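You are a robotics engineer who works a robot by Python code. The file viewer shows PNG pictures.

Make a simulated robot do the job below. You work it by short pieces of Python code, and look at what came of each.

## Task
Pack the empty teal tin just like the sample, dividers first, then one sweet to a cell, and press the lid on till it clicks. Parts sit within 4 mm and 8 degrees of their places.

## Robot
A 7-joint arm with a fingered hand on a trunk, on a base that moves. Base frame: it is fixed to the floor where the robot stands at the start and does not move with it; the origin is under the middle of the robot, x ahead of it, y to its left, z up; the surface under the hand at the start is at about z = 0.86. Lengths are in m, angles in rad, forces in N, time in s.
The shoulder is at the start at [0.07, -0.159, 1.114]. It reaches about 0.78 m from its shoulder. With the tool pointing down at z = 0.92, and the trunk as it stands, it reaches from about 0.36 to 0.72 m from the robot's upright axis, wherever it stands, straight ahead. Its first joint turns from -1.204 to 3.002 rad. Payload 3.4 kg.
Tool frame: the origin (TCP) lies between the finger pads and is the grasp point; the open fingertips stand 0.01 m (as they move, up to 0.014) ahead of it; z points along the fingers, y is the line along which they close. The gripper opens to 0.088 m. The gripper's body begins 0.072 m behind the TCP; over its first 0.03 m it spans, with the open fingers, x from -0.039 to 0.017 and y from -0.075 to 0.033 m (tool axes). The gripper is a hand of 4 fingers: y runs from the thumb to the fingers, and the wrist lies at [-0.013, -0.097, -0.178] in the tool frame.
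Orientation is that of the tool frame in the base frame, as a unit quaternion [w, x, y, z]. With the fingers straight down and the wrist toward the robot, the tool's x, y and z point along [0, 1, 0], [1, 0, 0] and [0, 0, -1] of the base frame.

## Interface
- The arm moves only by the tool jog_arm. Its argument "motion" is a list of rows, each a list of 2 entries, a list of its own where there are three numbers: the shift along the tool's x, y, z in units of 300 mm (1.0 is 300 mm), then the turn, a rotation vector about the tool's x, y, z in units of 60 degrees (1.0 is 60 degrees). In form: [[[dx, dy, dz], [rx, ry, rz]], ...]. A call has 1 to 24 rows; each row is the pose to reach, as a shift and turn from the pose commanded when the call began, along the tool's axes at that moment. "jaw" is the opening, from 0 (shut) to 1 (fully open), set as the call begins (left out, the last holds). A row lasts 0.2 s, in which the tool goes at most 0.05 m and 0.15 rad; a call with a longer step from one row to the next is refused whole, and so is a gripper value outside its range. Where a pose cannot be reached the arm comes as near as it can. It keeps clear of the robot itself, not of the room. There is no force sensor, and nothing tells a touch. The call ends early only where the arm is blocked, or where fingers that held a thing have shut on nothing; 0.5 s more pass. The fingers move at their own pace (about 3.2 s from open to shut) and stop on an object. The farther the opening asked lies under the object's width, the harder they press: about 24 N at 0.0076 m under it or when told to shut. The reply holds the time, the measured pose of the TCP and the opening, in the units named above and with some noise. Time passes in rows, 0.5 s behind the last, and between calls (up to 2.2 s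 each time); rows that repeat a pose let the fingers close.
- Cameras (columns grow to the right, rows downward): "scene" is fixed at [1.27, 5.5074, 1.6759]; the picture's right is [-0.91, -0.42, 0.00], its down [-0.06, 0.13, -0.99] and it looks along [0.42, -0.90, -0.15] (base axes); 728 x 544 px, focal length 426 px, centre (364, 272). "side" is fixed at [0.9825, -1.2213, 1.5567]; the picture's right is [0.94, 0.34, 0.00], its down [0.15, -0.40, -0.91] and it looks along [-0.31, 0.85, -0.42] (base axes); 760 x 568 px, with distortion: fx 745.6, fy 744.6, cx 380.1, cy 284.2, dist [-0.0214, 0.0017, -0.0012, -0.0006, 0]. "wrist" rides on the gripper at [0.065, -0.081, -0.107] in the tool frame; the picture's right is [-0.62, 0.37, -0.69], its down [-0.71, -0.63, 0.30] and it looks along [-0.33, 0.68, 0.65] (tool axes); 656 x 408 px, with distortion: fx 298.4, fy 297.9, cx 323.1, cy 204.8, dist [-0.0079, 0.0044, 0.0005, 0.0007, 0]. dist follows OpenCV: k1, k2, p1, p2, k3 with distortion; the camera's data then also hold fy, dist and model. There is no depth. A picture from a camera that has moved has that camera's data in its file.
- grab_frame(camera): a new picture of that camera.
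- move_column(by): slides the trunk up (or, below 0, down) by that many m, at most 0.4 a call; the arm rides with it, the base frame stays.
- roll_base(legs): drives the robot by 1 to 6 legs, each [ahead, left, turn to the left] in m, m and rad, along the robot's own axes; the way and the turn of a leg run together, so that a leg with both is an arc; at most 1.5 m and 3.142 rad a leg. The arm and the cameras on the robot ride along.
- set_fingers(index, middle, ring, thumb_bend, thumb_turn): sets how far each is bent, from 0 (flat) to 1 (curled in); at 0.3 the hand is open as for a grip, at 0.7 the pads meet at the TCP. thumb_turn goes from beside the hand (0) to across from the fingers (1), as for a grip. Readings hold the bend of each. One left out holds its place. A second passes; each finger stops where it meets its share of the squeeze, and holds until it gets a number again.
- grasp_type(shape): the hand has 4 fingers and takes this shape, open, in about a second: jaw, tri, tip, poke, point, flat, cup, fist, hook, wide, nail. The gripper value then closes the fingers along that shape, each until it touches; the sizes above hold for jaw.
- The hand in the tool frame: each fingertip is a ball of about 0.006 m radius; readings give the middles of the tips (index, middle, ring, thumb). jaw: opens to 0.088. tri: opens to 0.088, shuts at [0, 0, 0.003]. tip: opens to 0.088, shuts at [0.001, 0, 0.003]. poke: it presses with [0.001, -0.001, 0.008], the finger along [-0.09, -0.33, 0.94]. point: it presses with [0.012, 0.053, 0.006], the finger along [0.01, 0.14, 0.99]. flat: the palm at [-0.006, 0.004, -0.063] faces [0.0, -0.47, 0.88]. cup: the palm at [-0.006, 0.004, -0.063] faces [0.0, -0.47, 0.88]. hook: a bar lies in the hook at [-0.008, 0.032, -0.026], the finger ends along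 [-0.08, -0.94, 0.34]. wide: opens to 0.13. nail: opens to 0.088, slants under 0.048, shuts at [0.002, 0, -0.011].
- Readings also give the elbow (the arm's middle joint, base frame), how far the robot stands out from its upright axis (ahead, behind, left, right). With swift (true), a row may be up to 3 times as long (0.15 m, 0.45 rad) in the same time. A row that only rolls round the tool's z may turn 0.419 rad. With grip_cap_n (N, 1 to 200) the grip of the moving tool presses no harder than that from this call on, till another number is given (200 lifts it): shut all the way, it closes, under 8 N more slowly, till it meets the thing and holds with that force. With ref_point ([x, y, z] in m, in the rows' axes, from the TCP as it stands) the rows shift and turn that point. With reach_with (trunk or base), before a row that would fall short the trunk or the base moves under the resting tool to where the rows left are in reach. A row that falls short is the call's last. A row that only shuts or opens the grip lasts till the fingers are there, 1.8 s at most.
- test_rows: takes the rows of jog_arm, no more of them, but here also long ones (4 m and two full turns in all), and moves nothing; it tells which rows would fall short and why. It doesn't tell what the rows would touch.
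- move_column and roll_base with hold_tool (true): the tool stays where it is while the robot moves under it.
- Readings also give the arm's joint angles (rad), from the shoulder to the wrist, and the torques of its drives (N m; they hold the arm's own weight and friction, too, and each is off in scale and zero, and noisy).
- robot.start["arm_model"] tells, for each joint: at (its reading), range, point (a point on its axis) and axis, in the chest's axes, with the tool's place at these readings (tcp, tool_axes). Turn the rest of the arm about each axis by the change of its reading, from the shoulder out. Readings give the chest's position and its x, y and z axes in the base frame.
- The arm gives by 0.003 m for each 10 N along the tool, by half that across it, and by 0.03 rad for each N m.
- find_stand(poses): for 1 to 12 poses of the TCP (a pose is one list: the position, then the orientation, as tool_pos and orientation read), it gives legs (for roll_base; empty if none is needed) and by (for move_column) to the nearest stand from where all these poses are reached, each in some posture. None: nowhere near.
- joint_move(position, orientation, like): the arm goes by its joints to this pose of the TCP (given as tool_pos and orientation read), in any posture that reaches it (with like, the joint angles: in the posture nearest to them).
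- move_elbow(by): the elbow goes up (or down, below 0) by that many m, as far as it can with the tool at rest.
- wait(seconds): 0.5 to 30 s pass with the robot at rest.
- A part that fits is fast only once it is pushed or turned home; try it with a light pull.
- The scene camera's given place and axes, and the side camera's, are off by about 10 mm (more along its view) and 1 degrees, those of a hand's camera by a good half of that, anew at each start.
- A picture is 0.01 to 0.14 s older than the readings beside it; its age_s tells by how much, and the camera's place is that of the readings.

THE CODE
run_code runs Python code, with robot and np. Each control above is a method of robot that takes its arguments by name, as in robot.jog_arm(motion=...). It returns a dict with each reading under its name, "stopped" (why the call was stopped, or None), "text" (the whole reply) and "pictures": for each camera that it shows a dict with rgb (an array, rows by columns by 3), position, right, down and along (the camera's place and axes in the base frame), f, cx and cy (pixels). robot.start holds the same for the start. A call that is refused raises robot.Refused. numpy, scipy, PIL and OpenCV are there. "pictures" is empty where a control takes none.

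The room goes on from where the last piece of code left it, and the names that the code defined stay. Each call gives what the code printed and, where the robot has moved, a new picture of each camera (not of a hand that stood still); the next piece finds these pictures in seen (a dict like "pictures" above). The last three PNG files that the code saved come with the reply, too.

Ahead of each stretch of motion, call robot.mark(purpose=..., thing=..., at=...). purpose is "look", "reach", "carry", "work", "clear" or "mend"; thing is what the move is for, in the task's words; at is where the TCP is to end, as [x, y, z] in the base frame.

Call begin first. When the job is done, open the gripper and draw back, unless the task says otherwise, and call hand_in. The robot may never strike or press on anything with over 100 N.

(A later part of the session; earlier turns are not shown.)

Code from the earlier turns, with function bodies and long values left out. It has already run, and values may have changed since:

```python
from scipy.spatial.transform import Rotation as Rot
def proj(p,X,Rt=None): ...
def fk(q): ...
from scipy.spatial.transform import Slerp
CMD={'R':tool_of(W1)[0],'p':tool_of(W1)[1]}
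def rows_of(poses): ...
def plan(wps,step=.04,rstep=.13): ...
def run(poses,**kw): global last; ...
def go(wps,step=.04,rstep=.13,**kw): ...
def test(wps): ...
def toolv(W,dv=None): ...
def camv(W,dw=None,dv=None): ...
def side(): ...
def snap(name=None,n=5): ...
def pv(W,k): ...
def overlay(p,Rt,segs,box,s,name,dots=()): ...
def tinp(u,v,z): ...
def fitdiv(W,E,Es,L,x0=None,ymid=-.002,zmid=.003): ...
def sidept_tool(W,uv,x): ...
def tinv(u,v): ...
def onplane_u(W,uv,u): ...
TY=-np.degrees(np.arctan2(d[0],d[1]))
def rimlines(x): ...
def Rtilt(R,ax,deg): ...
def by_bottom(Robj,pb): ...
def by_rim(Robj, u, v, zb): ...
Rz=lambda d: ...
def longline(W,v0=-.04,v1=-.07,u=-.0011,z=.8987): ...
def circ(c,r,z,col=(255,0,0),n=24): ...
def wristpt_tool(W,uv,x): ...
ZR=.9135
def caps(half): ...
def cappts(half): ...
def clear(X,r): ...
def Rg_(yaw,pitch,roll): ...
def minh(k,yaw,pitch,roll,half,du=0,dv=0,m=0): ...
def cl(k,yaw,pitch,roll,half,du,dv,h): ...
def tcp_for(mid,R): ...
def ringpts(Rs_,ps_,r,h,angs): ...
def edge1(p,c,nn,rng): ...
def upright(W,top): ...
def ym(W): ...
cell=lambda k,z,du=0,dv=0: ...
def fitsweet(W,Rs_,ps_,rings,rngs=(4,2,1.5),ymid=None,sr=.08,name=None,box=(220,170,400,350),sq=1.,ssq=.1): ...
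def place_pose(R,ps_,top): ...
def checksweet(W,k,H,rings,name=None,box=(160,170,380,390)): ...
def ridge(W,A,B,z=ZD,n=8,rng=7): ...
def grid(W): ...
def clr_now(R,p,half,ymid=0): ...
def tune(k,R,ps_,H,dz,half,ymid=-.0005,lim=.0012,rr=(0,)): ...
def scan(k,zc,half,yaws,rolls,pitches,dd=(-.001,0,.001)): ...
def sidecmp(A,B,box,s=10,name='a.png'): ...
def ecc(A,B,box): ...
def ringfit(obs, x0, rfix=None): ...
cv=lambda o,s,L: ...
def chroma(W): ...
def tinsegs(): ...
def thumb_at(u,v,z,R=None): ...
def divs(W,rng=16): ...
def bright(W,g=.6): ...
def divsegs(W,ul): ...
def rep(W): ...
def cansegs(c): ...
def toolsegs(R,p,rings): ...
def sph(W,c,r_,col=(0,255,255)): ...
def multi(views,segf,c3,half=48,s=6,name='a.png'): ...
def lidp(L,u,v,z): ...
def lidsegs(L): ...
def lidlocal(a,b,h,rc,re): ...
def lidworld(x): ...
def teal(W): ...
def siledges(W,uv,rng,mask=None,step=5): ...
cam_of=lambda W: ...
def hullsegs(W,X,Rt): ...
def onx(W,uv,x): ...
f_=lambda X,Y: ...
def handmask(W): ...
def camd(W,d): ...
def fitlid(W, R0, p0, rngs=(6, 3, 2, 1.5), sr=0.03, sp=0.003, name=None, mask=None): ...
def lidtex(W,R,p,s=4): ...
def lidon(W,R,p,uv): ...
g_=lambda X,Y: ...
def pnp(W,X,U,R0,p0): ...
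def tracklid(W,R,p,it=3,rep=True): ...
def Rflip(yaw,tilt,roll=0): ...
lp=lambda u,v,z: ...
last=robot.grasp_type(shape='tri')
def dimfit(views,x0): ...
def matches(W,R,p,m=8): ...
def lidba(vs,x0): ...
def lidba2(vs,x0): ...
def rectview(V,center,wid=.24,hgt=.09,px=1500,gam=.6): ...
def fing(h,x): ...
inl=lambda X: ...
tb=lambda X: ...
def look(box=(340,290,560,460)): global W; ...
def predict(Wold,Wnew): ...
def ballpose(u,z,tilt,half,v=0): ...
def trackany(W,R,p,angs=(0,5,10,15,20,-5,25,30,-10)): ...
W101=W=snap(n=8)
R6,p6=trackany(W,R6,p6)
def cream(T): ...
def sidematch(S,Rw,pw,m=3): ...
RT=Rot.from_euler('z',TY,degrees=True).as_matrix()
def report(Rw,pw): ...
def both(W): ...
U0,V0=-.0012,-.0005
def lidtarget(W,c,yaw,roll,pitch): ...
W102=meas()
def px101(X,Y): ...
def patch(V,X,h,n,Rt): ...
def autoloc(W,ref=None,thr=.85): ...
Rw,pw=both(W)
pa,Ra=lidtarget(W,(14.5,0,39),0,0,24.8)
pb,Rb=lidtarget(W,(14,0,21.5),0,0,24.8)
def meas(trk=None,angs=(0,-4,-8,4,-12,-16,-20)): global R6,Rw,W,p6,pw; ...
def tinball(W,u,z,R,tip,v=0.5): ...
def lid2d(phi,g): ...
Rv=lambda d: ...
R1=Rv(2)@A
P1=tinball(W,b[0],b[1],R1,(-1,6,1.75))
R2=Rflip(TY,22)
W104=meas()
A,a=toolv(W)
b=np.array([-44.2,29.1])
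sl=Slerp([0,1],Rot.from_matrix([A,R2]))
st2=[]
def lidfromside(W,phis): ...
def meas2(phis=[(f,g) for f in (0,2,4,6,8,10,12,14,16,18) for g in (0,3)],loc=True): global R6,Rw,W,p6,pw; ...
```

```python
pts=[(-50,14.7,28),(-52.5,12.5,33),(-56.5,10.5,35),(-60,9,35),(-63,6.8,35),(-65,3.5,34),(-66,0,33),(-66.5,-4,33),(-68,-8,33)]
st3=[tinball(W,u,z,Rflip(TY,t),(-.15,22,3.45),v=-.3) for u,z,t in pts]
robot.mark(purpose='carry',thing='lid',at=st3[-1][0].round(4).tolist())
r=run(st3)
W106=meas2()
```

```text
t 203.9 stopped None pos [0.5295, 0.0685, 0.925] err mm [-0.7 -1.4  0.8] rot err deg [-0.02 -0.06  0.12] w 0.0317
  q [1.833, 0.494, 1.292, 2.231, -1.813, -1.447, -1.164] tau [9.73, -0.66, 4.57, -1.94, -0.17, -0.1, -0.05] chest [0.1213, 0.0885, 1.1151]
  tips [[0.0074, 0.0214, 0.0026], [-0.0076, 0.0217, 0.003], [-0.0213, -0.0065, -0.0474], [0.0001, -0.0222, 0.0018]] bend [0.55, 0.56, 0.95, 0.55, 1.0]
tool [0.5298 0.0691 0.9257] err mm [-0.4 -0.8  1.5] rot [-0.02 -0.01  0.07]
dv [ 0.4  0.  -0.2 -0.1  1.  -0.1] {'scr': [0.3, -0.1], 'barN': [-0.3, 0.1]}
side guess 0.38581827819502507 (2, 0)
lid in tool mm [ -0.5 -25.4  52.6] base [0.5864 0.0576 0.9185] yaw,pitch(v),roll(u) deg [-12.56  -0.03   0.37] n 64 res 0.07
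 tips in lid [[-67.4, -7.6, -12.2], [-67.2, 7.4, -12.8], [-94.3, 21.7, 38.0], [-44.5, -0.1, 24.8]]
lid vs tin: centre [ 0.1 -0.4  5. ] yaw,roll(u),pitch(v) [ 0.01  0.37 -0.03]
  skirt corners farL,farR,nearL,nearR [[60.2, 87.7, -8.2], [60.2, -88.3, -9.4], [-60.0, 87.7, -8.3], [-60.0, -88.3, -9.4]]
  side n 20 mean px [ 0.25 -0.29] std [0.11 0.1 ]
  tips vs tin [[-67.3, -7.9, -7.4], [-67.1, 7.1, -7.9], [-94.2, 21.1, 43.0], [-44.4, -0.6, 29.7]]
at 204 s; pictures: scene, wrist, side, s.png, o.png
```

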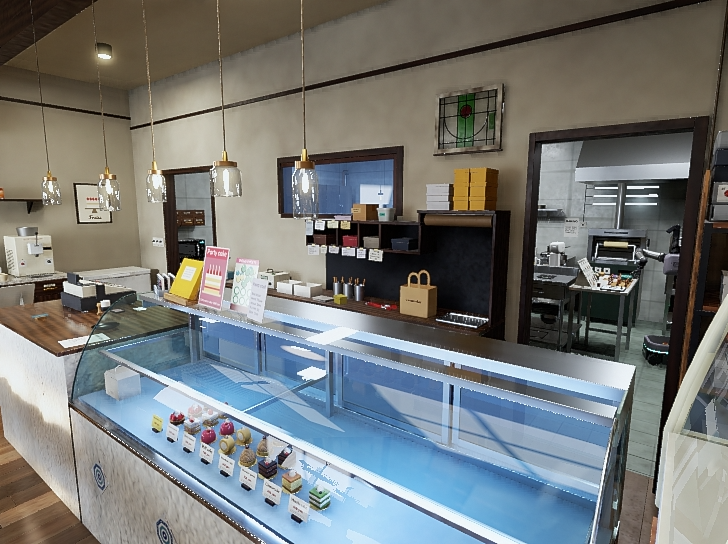

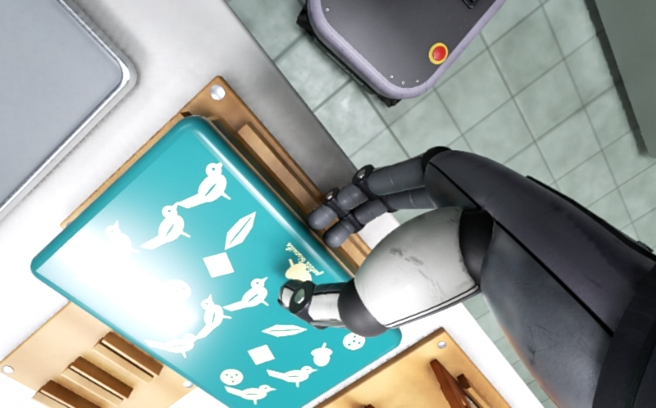

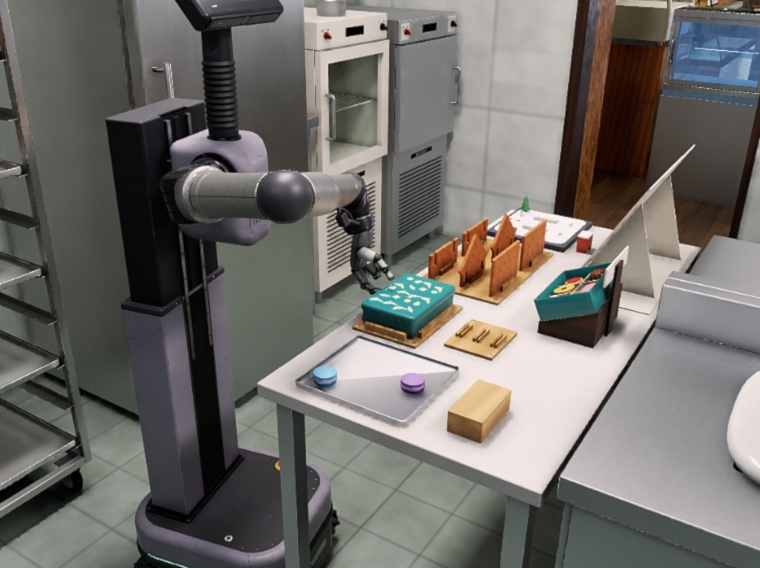

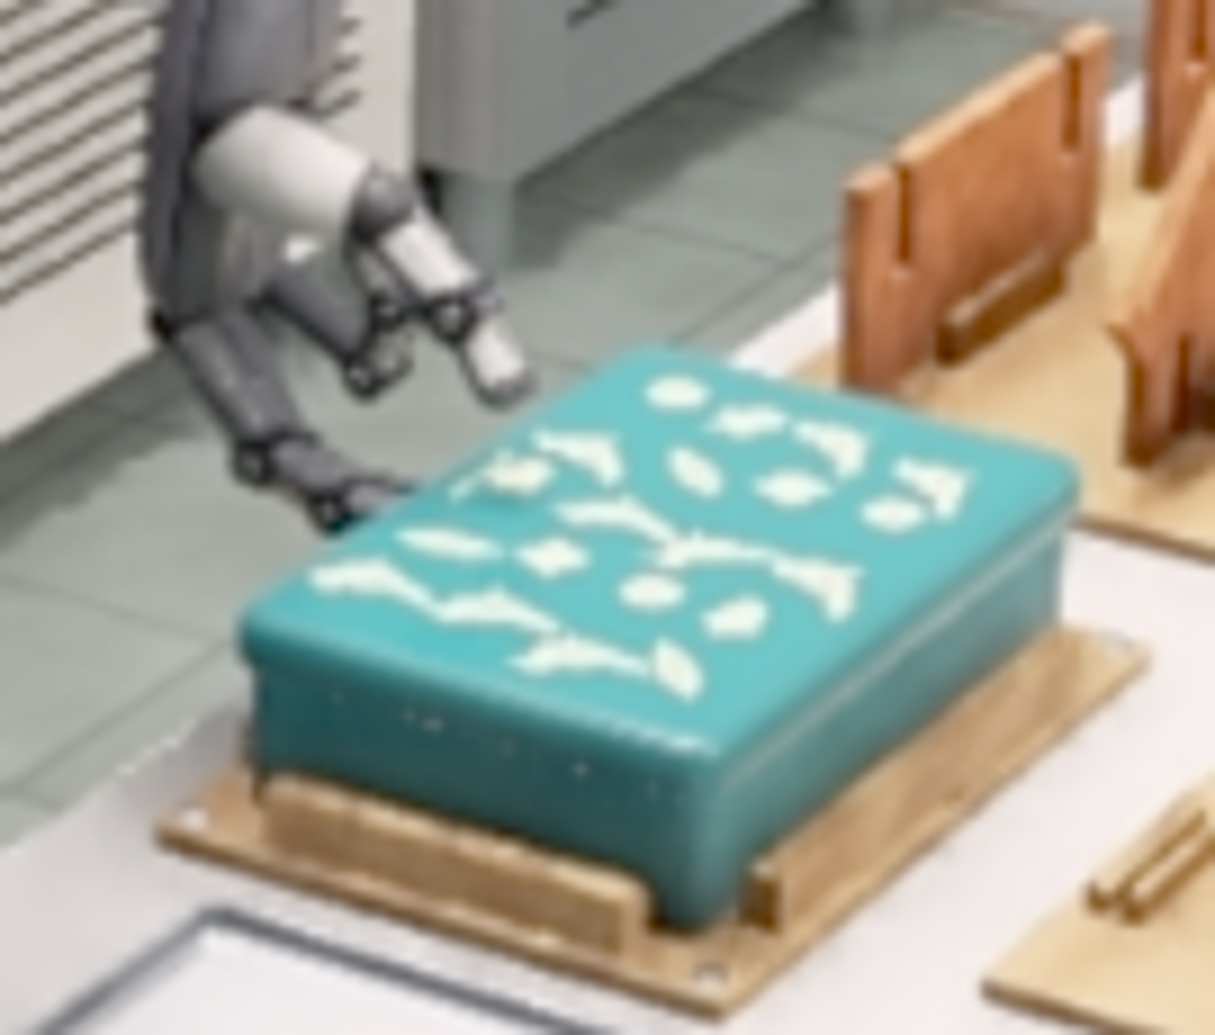

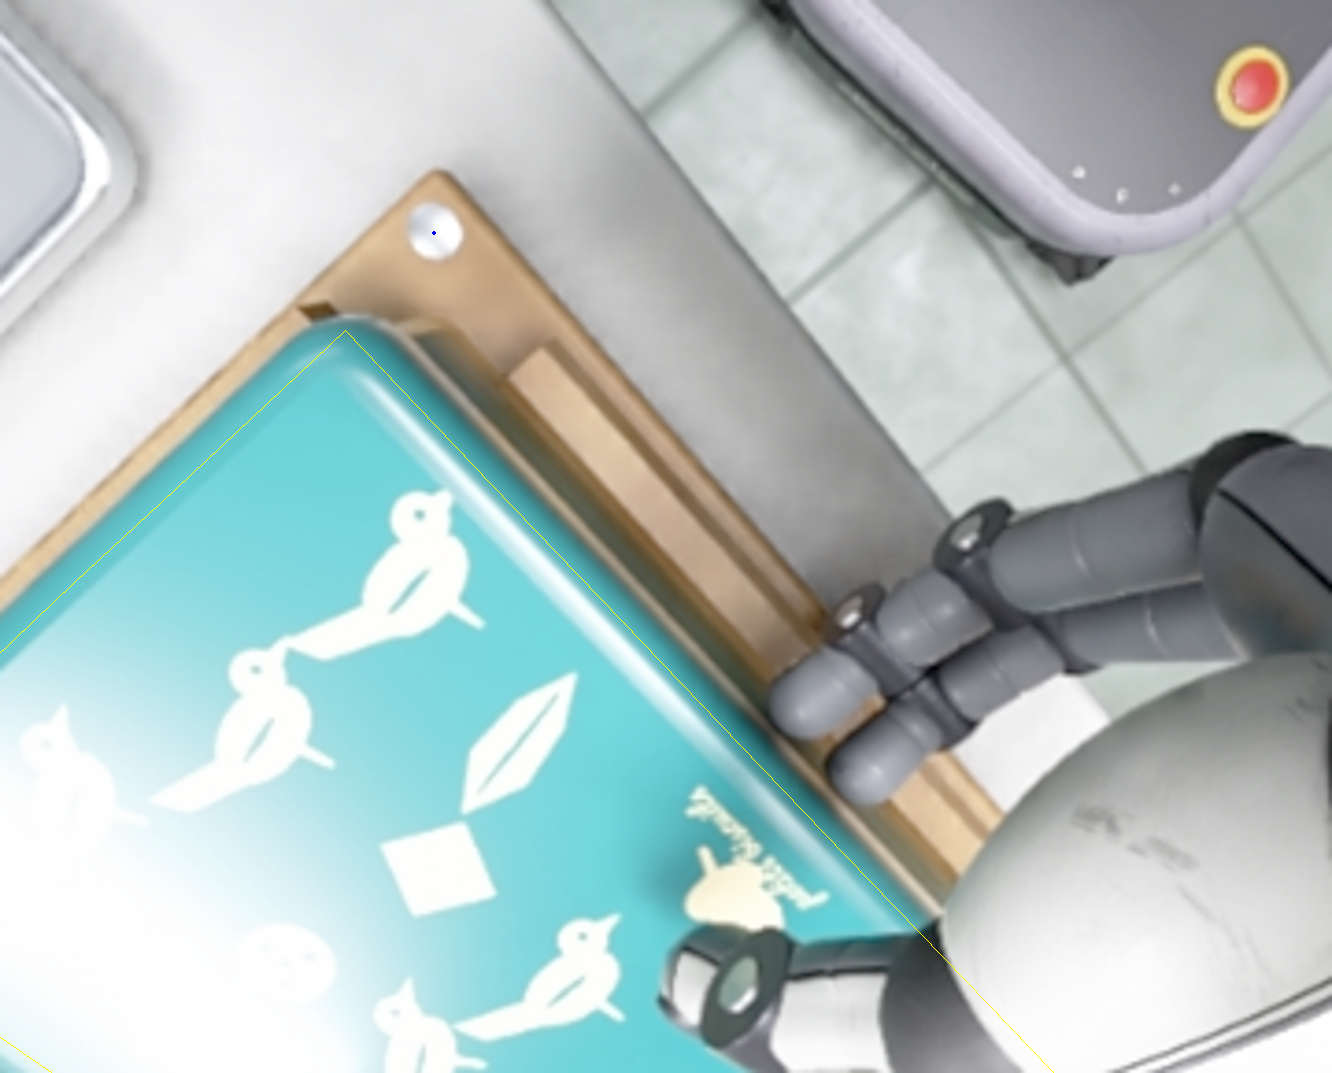

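```python
tp=lambda u,v,z: tinp(U0,V0,ZR)+RT@np.array([u,v,z])/1000
A,a=toolv(W); off=CMD['p']-a; print(off,(a-tp(0,0,0))@RT)
Rp=Rflip(TY,88)
wps=[(tp(-58,0,33)+off,Rflip(TY,40),.012),(tp(-35,0,43)+off,Rflip(TY,61)),(tp(-8,0,36)+off,Rflip(TY,82)),(tp(0,0,24)+off,Rp),(tp(0,0,15)+off,Rp,.005)]
pl_=plan(wps); r=robot.test_rows(motion=rows_of(pl_+[(tp(0,0,-5),Rp)])); print(len(pl_),r['text'])
assert 'every row is in reach' in r['text']
robot.mark(purpose='reach',thing='lid',at=pl_[-1][0].round(4).tolist())
r=run(pl_,jaw=0,grip_cap_n=200)
W107=look((335,215,470,350))
def sideshift(V,ref):
    Rw=RT; pw=tp(0,-.4,5); o=[]
    for Q in (V,ref):
        X,U=sidematch(Q['side'],Rw,pw); o.append({tuple(np.round(x,5)):u for x,u in zip(X,U)})
    ks=[k for k in o[0] if k in o[1]]; D=np.array([o[0][k]-o[1][k] for k in ks]); print('lid in side picture moved px',np.round(np.median(D,0),2),'n',len(ks),'(1 mm down =',np.round((proj(V['side'],tp(0,0,4),side())-proj(V['side'],tp(0,0,5),side()))[0],2),')'); return np.array(ks),D
sideshift(W,W106); R6,p6=tracklid(W,*predict(W106,W))
```

```text
[ 0.0004 -0.0002 -0.0013] [-0.0579 -0.0005  0.012 ]
11 every row is in reach
fingertips at the last pose, as now bent (base frame): [[0.564, 0.056, 0.905], [0.567, 0.07, 0.905], [0.595, 0.078, 0.956], [0.608, 0.053, 0.907]]
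t 206.7 stopped None pos [0.5874, 0.0573, 0.9288] err mm [ 0.6 -0.5  1.6] rot err deg [ 0.08  0.2  -0.02] w 0.0
  q [1.649, 0.368, 1.419, 1.215, -0.92, -1.784, -2.054] tau [13.23, -0.08, 4.0, -1.59, -0.1, -0.05, -0.02] chest [0.1215, 0.0878, 1.1156]
  tips [[0.0076, 0.0043, 0.004], [-0.0066, 0.006, 0.0043], [-0.0216, -0.0068, -0.0456], [-0.0003, -0.0042, 0.0025]] bend [0.68, 0.7, 0.95, 0.7, 1.0]
tool [0.5873 0.0576 0.9286] err mm [ 0.5 -0.2  1.5] rot [ 0.1   0.22 -0.  ]
lid in side picture moved px [-0.07  0.11] n 15 (1 mm down = [-0.01  0.45] )
lid in tool mm [ 1.3 -0.1  9.9] base [0.5874 0.0563 0.9187] yaw,pitch(v),roll(u) deg [-12.8   -0.33   0.1 ] n 64 res 0.1
 tips in lid [[-4.5, -6.3, 5.8], [-6.2, 7.9, 5.5], [5.2, 23.0, 55.7], [3.9, 1.6, 7.5]]
at 207 s; pictures: scene, wrist, side, w.png, s.png
```

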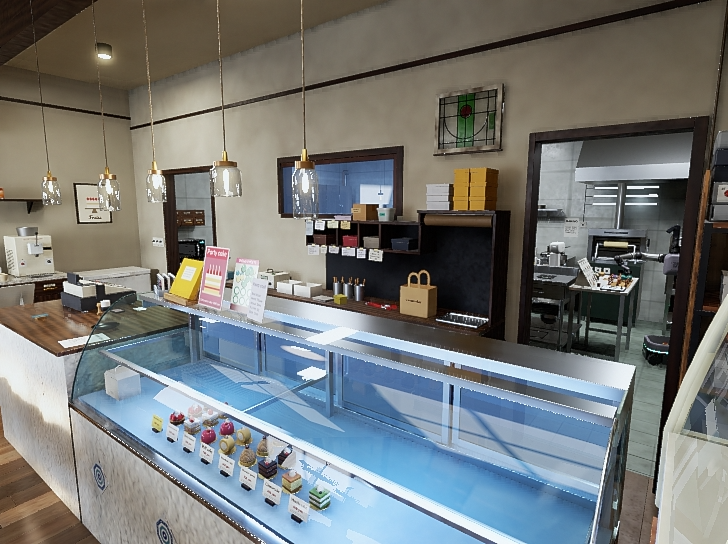

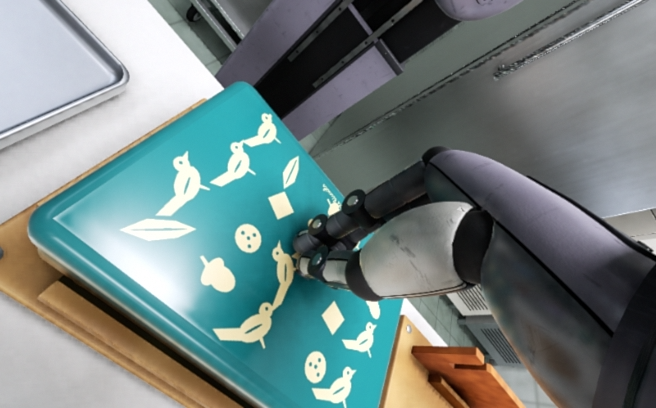

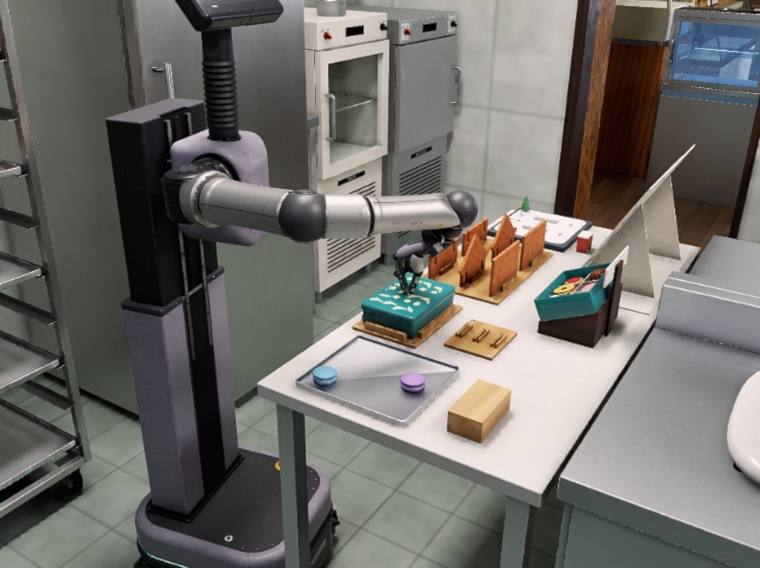

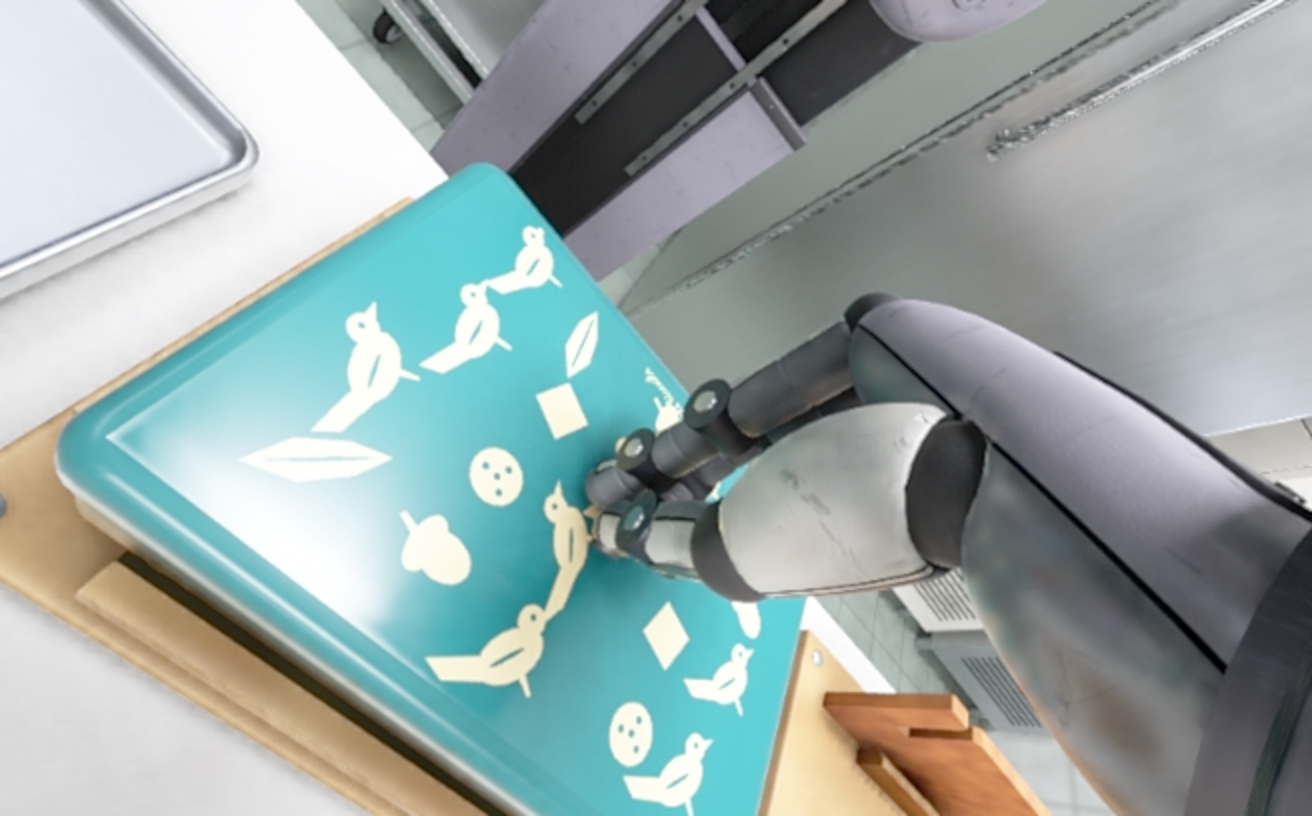

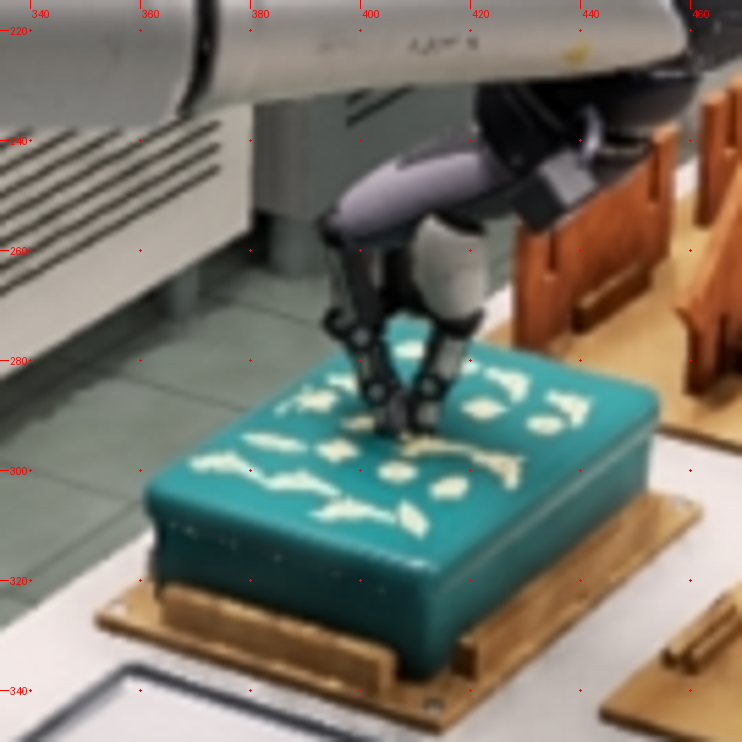

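```python
r_free=last; p_touch=CMD['p'].copy()
def force(r):
    q=np.array(r['joint angles']); J=np.array([(fk(q+1e-5*np.eye(7)[i])[0]-fk(q)[0])/1e-5 for i in range(7)])
    dt=np.array(r['joint torques'])-np.array(r_free['joint torques']); w=np.array([1,1,1.5,1.5,4,4,6.])
    F=np.linalg.lstsq(J*w[:,None],dt*w,rcond=None)[0]; print('force by the hand N',np.round(F,1),'dtau',np.round(dt,2)); return F
pp=p_touch-[0,0,.011]
robot.mark(purpose='work',thing='lid',at=pp.round(4).tolist())
r=go([(pp,None)],step=.0025); F=force(r)
W108=look((335,215,470,350)); sideshift(W,W107); R6,p6=tracklid(W,R6,p6)
```

```text
t 208.4 stopped None pos [0.5879, 0.0562, 0.9253] err mm [ 1.1 -1.6  9.1] rot err deg [ 0.1  -0.38 -0.17] w 0.0
  q [1.648, 0.37, 1.412, 1.211, -0.927, -1.773, -2.063] tau [5.26, -1.44, -0.26, -0.27, -0.27, -0.09, -0.02] chest [0.1212, 0.0888, 1.1147]
  tips [[0.0061, -0.0033, 0.0023], [-0.0062, 0.002, 0.0018], [-0.0213, -0.0039, -0.0535], [0.0006, 0.0034, 0.0014]] bend [0.72, 0.72, 1.0, 0.7, 1.0]
force by the hand N [ -6.7   0.  -15.4] dtau [-7.97 -1.36 -4.26  1.32 -0.17 -0.04  0.  ]
tool [0.5888 0.057  0.9258] err mm [ 2.  -0.8  9.6] rot [ 0.14 -0.29 -0.18]
lid in side picture moved px [-0.15  0.45] n 15 (1 mm down = [-0.01  0.45] )
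lid in tool mm [-0.   2.4  7.7] base [0.5868 0.0575 0.918 ] yaw,pitch(v),roll(u) deg [-12.86  -0.4    0.04] n 62 res 0.1
 tips in lid [[5.6, -6.2, 5.6], [0.2, 6.1, 6.0], [4.3, 21.1, 61.5], [-1.2, -0.7, 6.3]]
at 208 s; pictures: scene, wrist, side, w.png, s.png
```

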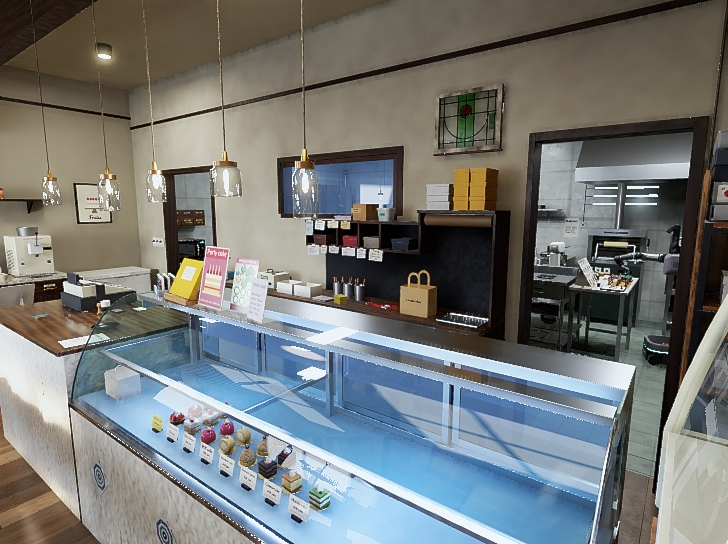

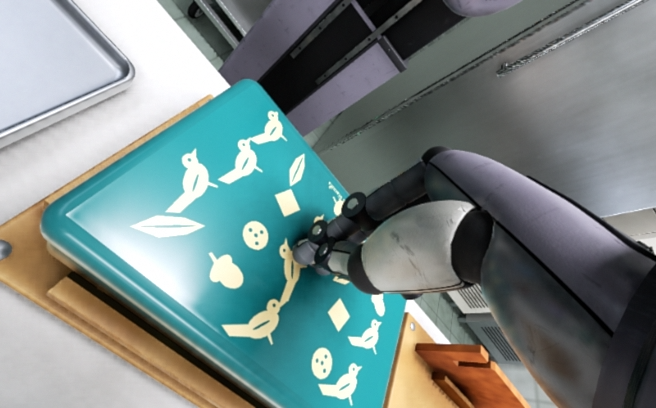

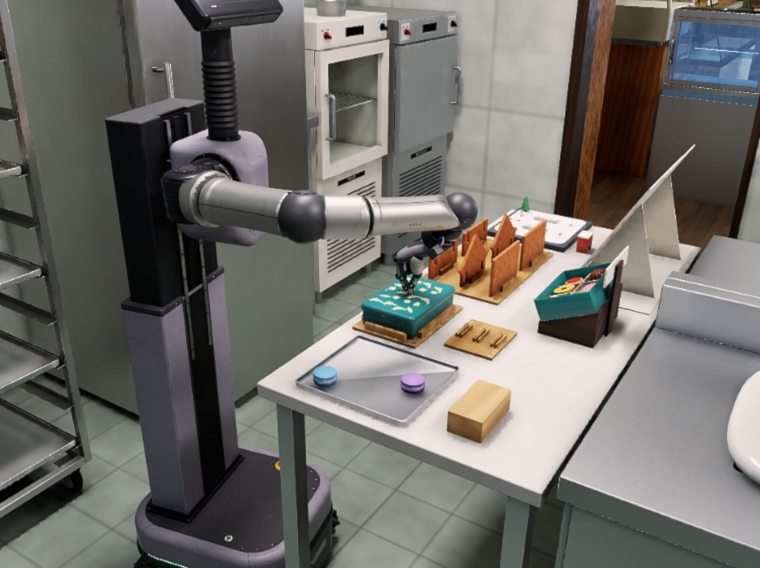

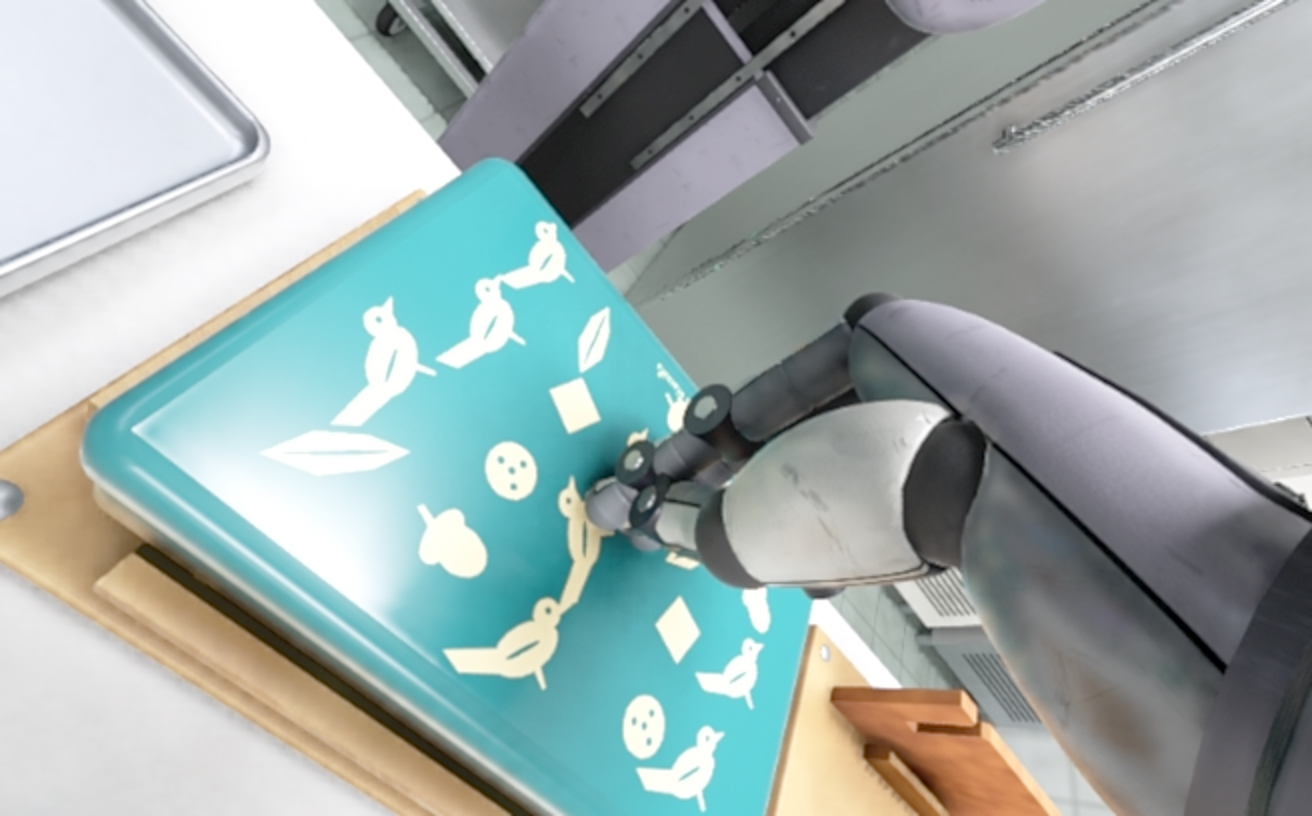

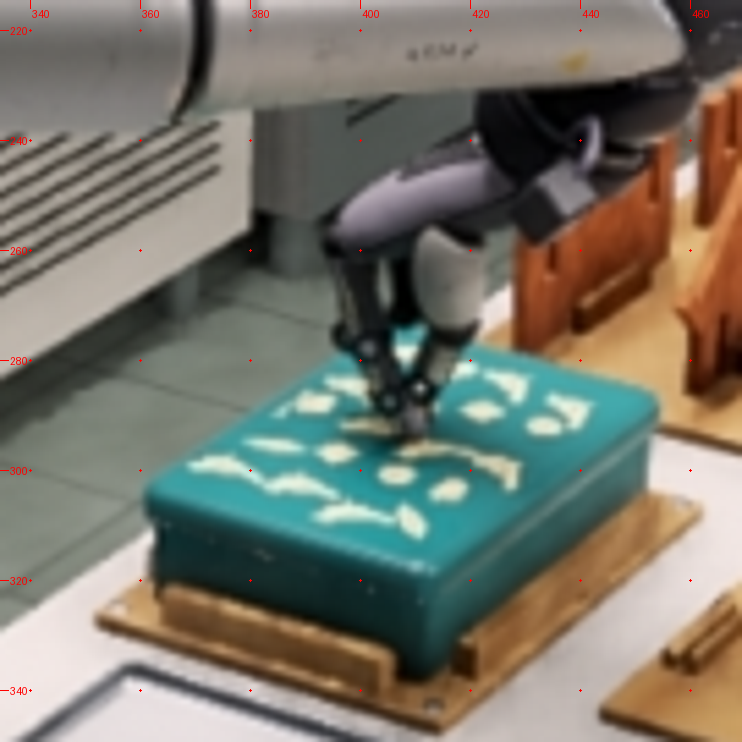

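```python
pp=p_touch-[0,0,.019]
robot.mark(purpose='work',thing='lid',at=pp.round(4).tolist())
r=go([(pp,None)],step=.002); F=force(r)
W109=look((335,215,470,350)); sideshift(W,W107); R6,p6=tracklid(W,R6,p6)
```

```text
t 209.5 stopped None pos [0.5873, 0.0562, 0.9229] err mm [ 0.5 -1.6 14.7] rot err deg [ 0.01 -0.45 -0.18] w 0.0
  q [1.646, 0.368, 1.408, 1.21, -0.929, -1.772, -2.063] tau [-0.13, -3.19, -3.22, 0.58, -0.71, 1.73, -0.29] chest [0.119, 0.0861, 1.1154]
  tips [[0.0062, -0.0044, 0.0011], [-0.0085, 0.0008, 0.0], [-0.0228, -0.0037, -0.0537], [-0.0001, 0.0054, -0.0005]] bend [0.73, 0.72, 1.0, 0.7, 1.0]
force by the hand N [ -5.5   5.5 -30.4] dtau [-13.36  -3.11  -7.22   2.17  -0.61   1.78  -0.27]
tool [0.5874 0.0558 0.9234] err mm [ 0.6 -1.9 15.2] rot [ 0.08 -0.43 -0.21]
lid in side picture moved px [-0.16  0.44] n 15 (1 mm down = [-0.01  0.45] )
lid in tool mm [-1.2  1.3  7.1] base [0.5867 0.0572 0.9162] yaw,pitch(v),roll(u) deg [-12.81  -0.44   0.11] n 62 res 0.09
 tips in lid [[5.5, -7.4, 6.2], [0.2, 7.3, 7.1], [2.9, 21.6, 61.0], [-4.4, -1.1, 7.5]]
at 209 s; pictures: scene, wrist, side, w.png, s.png
```

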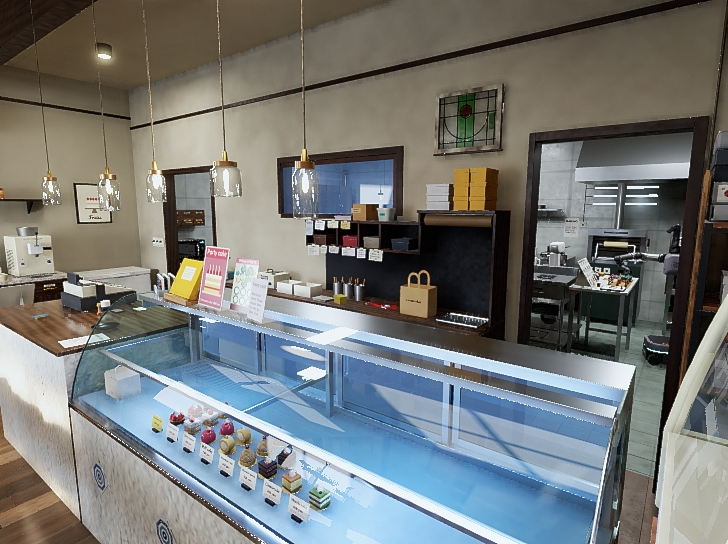

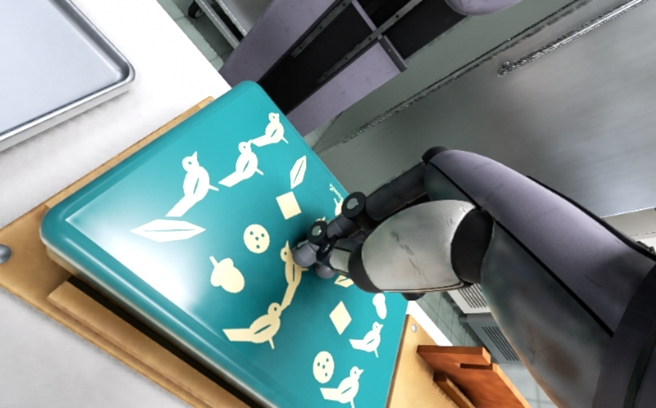

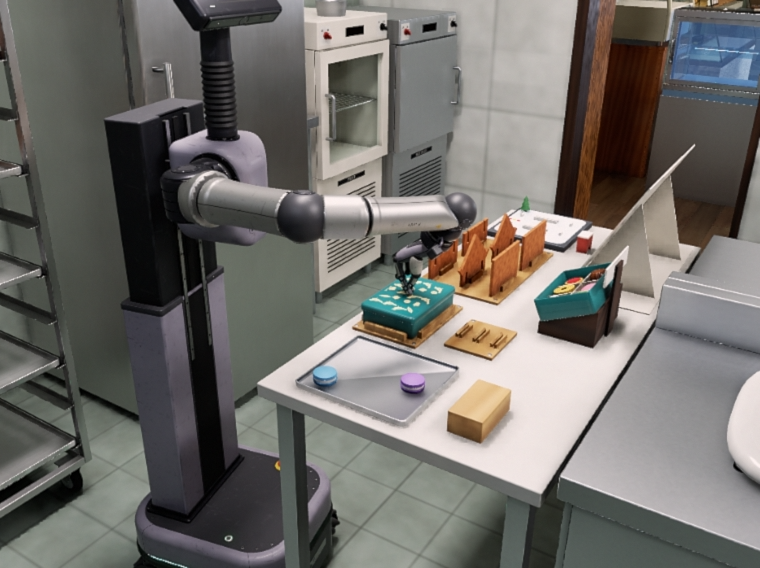

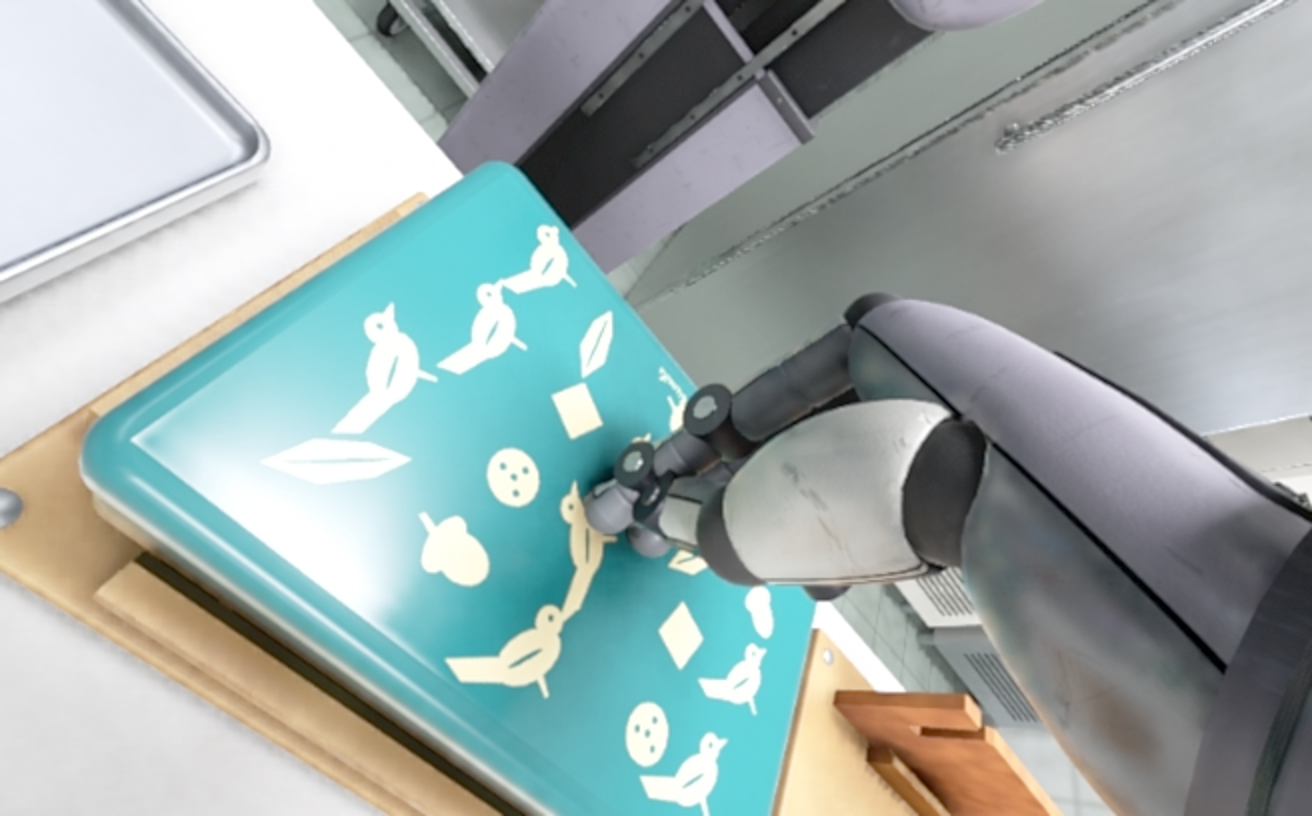

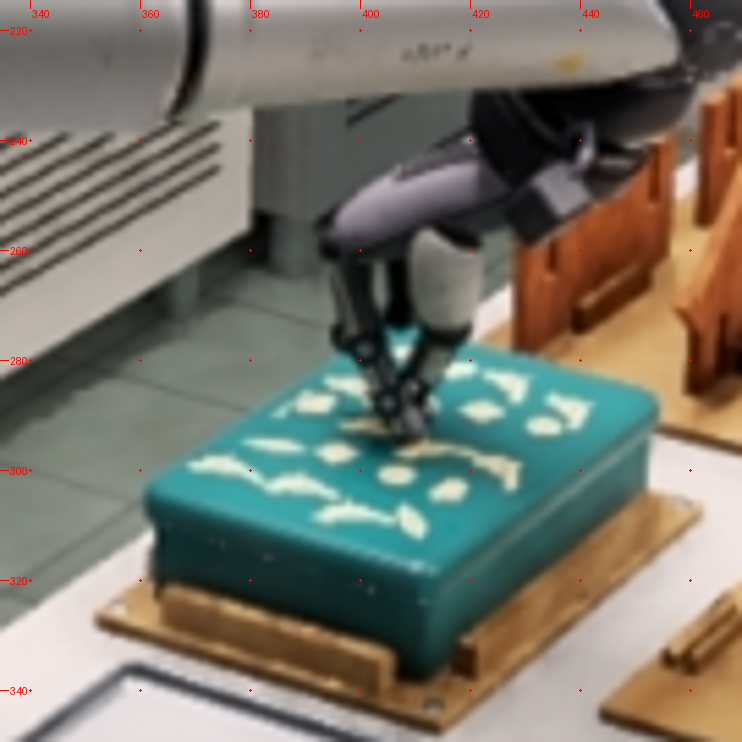

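```python
tipo=(-.15,21.8,3.1)
wps=[(tp(0,0,18)+off,Rp),(tp(-5,0,34)+off,Rflip(TY,81)),(tp(-35,0,42)+off,Rflip(TY,60)),(tp(-56,0,31)+off,Rflip(TY,46)),tinball(W106,-70.5,-4,Rflip(TY,40),tipo),tinball(W106,-69,-17,Rflip(TY,38),tipo)+(.007,)]
pl_=plan(wps); print(len(pl_))
robot.mark(purpose='reach',thing='lid',at=pl_[-1][0].round(4).tolist())
r=run(pl_,jaw=.36)
W110=meas2(phis=[(0,0),(2,0)]); ks,D=sideshift(W,W106); print(np.round(D,2).tolist())
```

```text
10
t 212.0 stopped None pos [0.5302, 0.0693, 0.9151] err mm [-0.  -1.4  0.8] rot err deg [-0.16  0.01 -0.01] w 0.0309
  q [1.892, 0.492, 1.223, 2.185, -1.702, -1.337, -1.23] tau [10.11, -0.56, 4.5, -2.19, -0.17, -0.02, -0.05] chest [0.1221, 0.0873, 1.1163]
  tips [[0.0078, 0.0217, 0.0026], [-0.0074, 0.0225, 0.0029], [-0.0206, -0.0056, -0.0465], [-0.0001, -0.0226, 0.0026]] bend [0.56, 0.55, 0.95, 0.56, 1.0]
tool [0.5311 0.0684 0.9161] err mm [ 0.9 -2.3  1.8] rot [-0.15 -0.    0.08]
dv [ 0.5  0.4 -1.1 -0.7  2.  -0.2] {'scr': [0.5, -0.3], 'barN': [-0.3, 0.4]}
side guess 0.16060466726814923 (0, 0)
lid in tool mm [  0.2 -36.   44.5] base [0.5862 0.0578 0.9168] yaw,pitch(v),roll(u) deg [-12.64   0.1    0.28] n 61 res 0.06
 tips in lid [[-68.5, -7.8, -19.7], [-68.8, 7.4, -20.6], [-90.5, 21.0, 31.8], [-41.3, 0.4, 15.2]]
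lid vs tin: centre [-0.1 -0.2  3.3] yaw,roll(u),pitch(v) [-0.06  0.28  0.1 ]
  skirt corners farL,farR,nearL,nearR [[60.1, 87.7, -10.2], [59.9, -88.2, -11.0], [-60.1, 87.9, -9.9], [-60.3, -88.1, -10.8]]
  side n 20 mean px [ 0.13 -0.49] std [0.12 0.08]
  tips vs tin [[-68.7, -7.9, -16.3], [-68.9, 7.3, -17.2], [-90.5, 20.7, 35.4], [-41.4, 0.1, 18.6]]
lid in side picture moved px [-0.22  0.48] n 20 (1 mm down = [-0.01  0.45] )
[[-0.32, 0.49], [-0.2, 0.46], [-0.24, 0.44], [-0.19, 0.56], [-0.23, 0.45], [-0.21, 0.48], [-0.2, 0.49], [-0.15, 0.44], [-0.17, 0.65], [-0.34, 0.4], [-0.33, 0.43], [-0.3, 0.49], [0.37, 0.61], [-0.16, 0.46], [-0.19, 0.62], [-0.1, 0.5], [-0.25, 0.49], [-0.25, 0.42], [-0.32, 0.48], [-0.31, 0.41]]
at 212 s; pictures: scene, wrist, side, s.png, o.png
```

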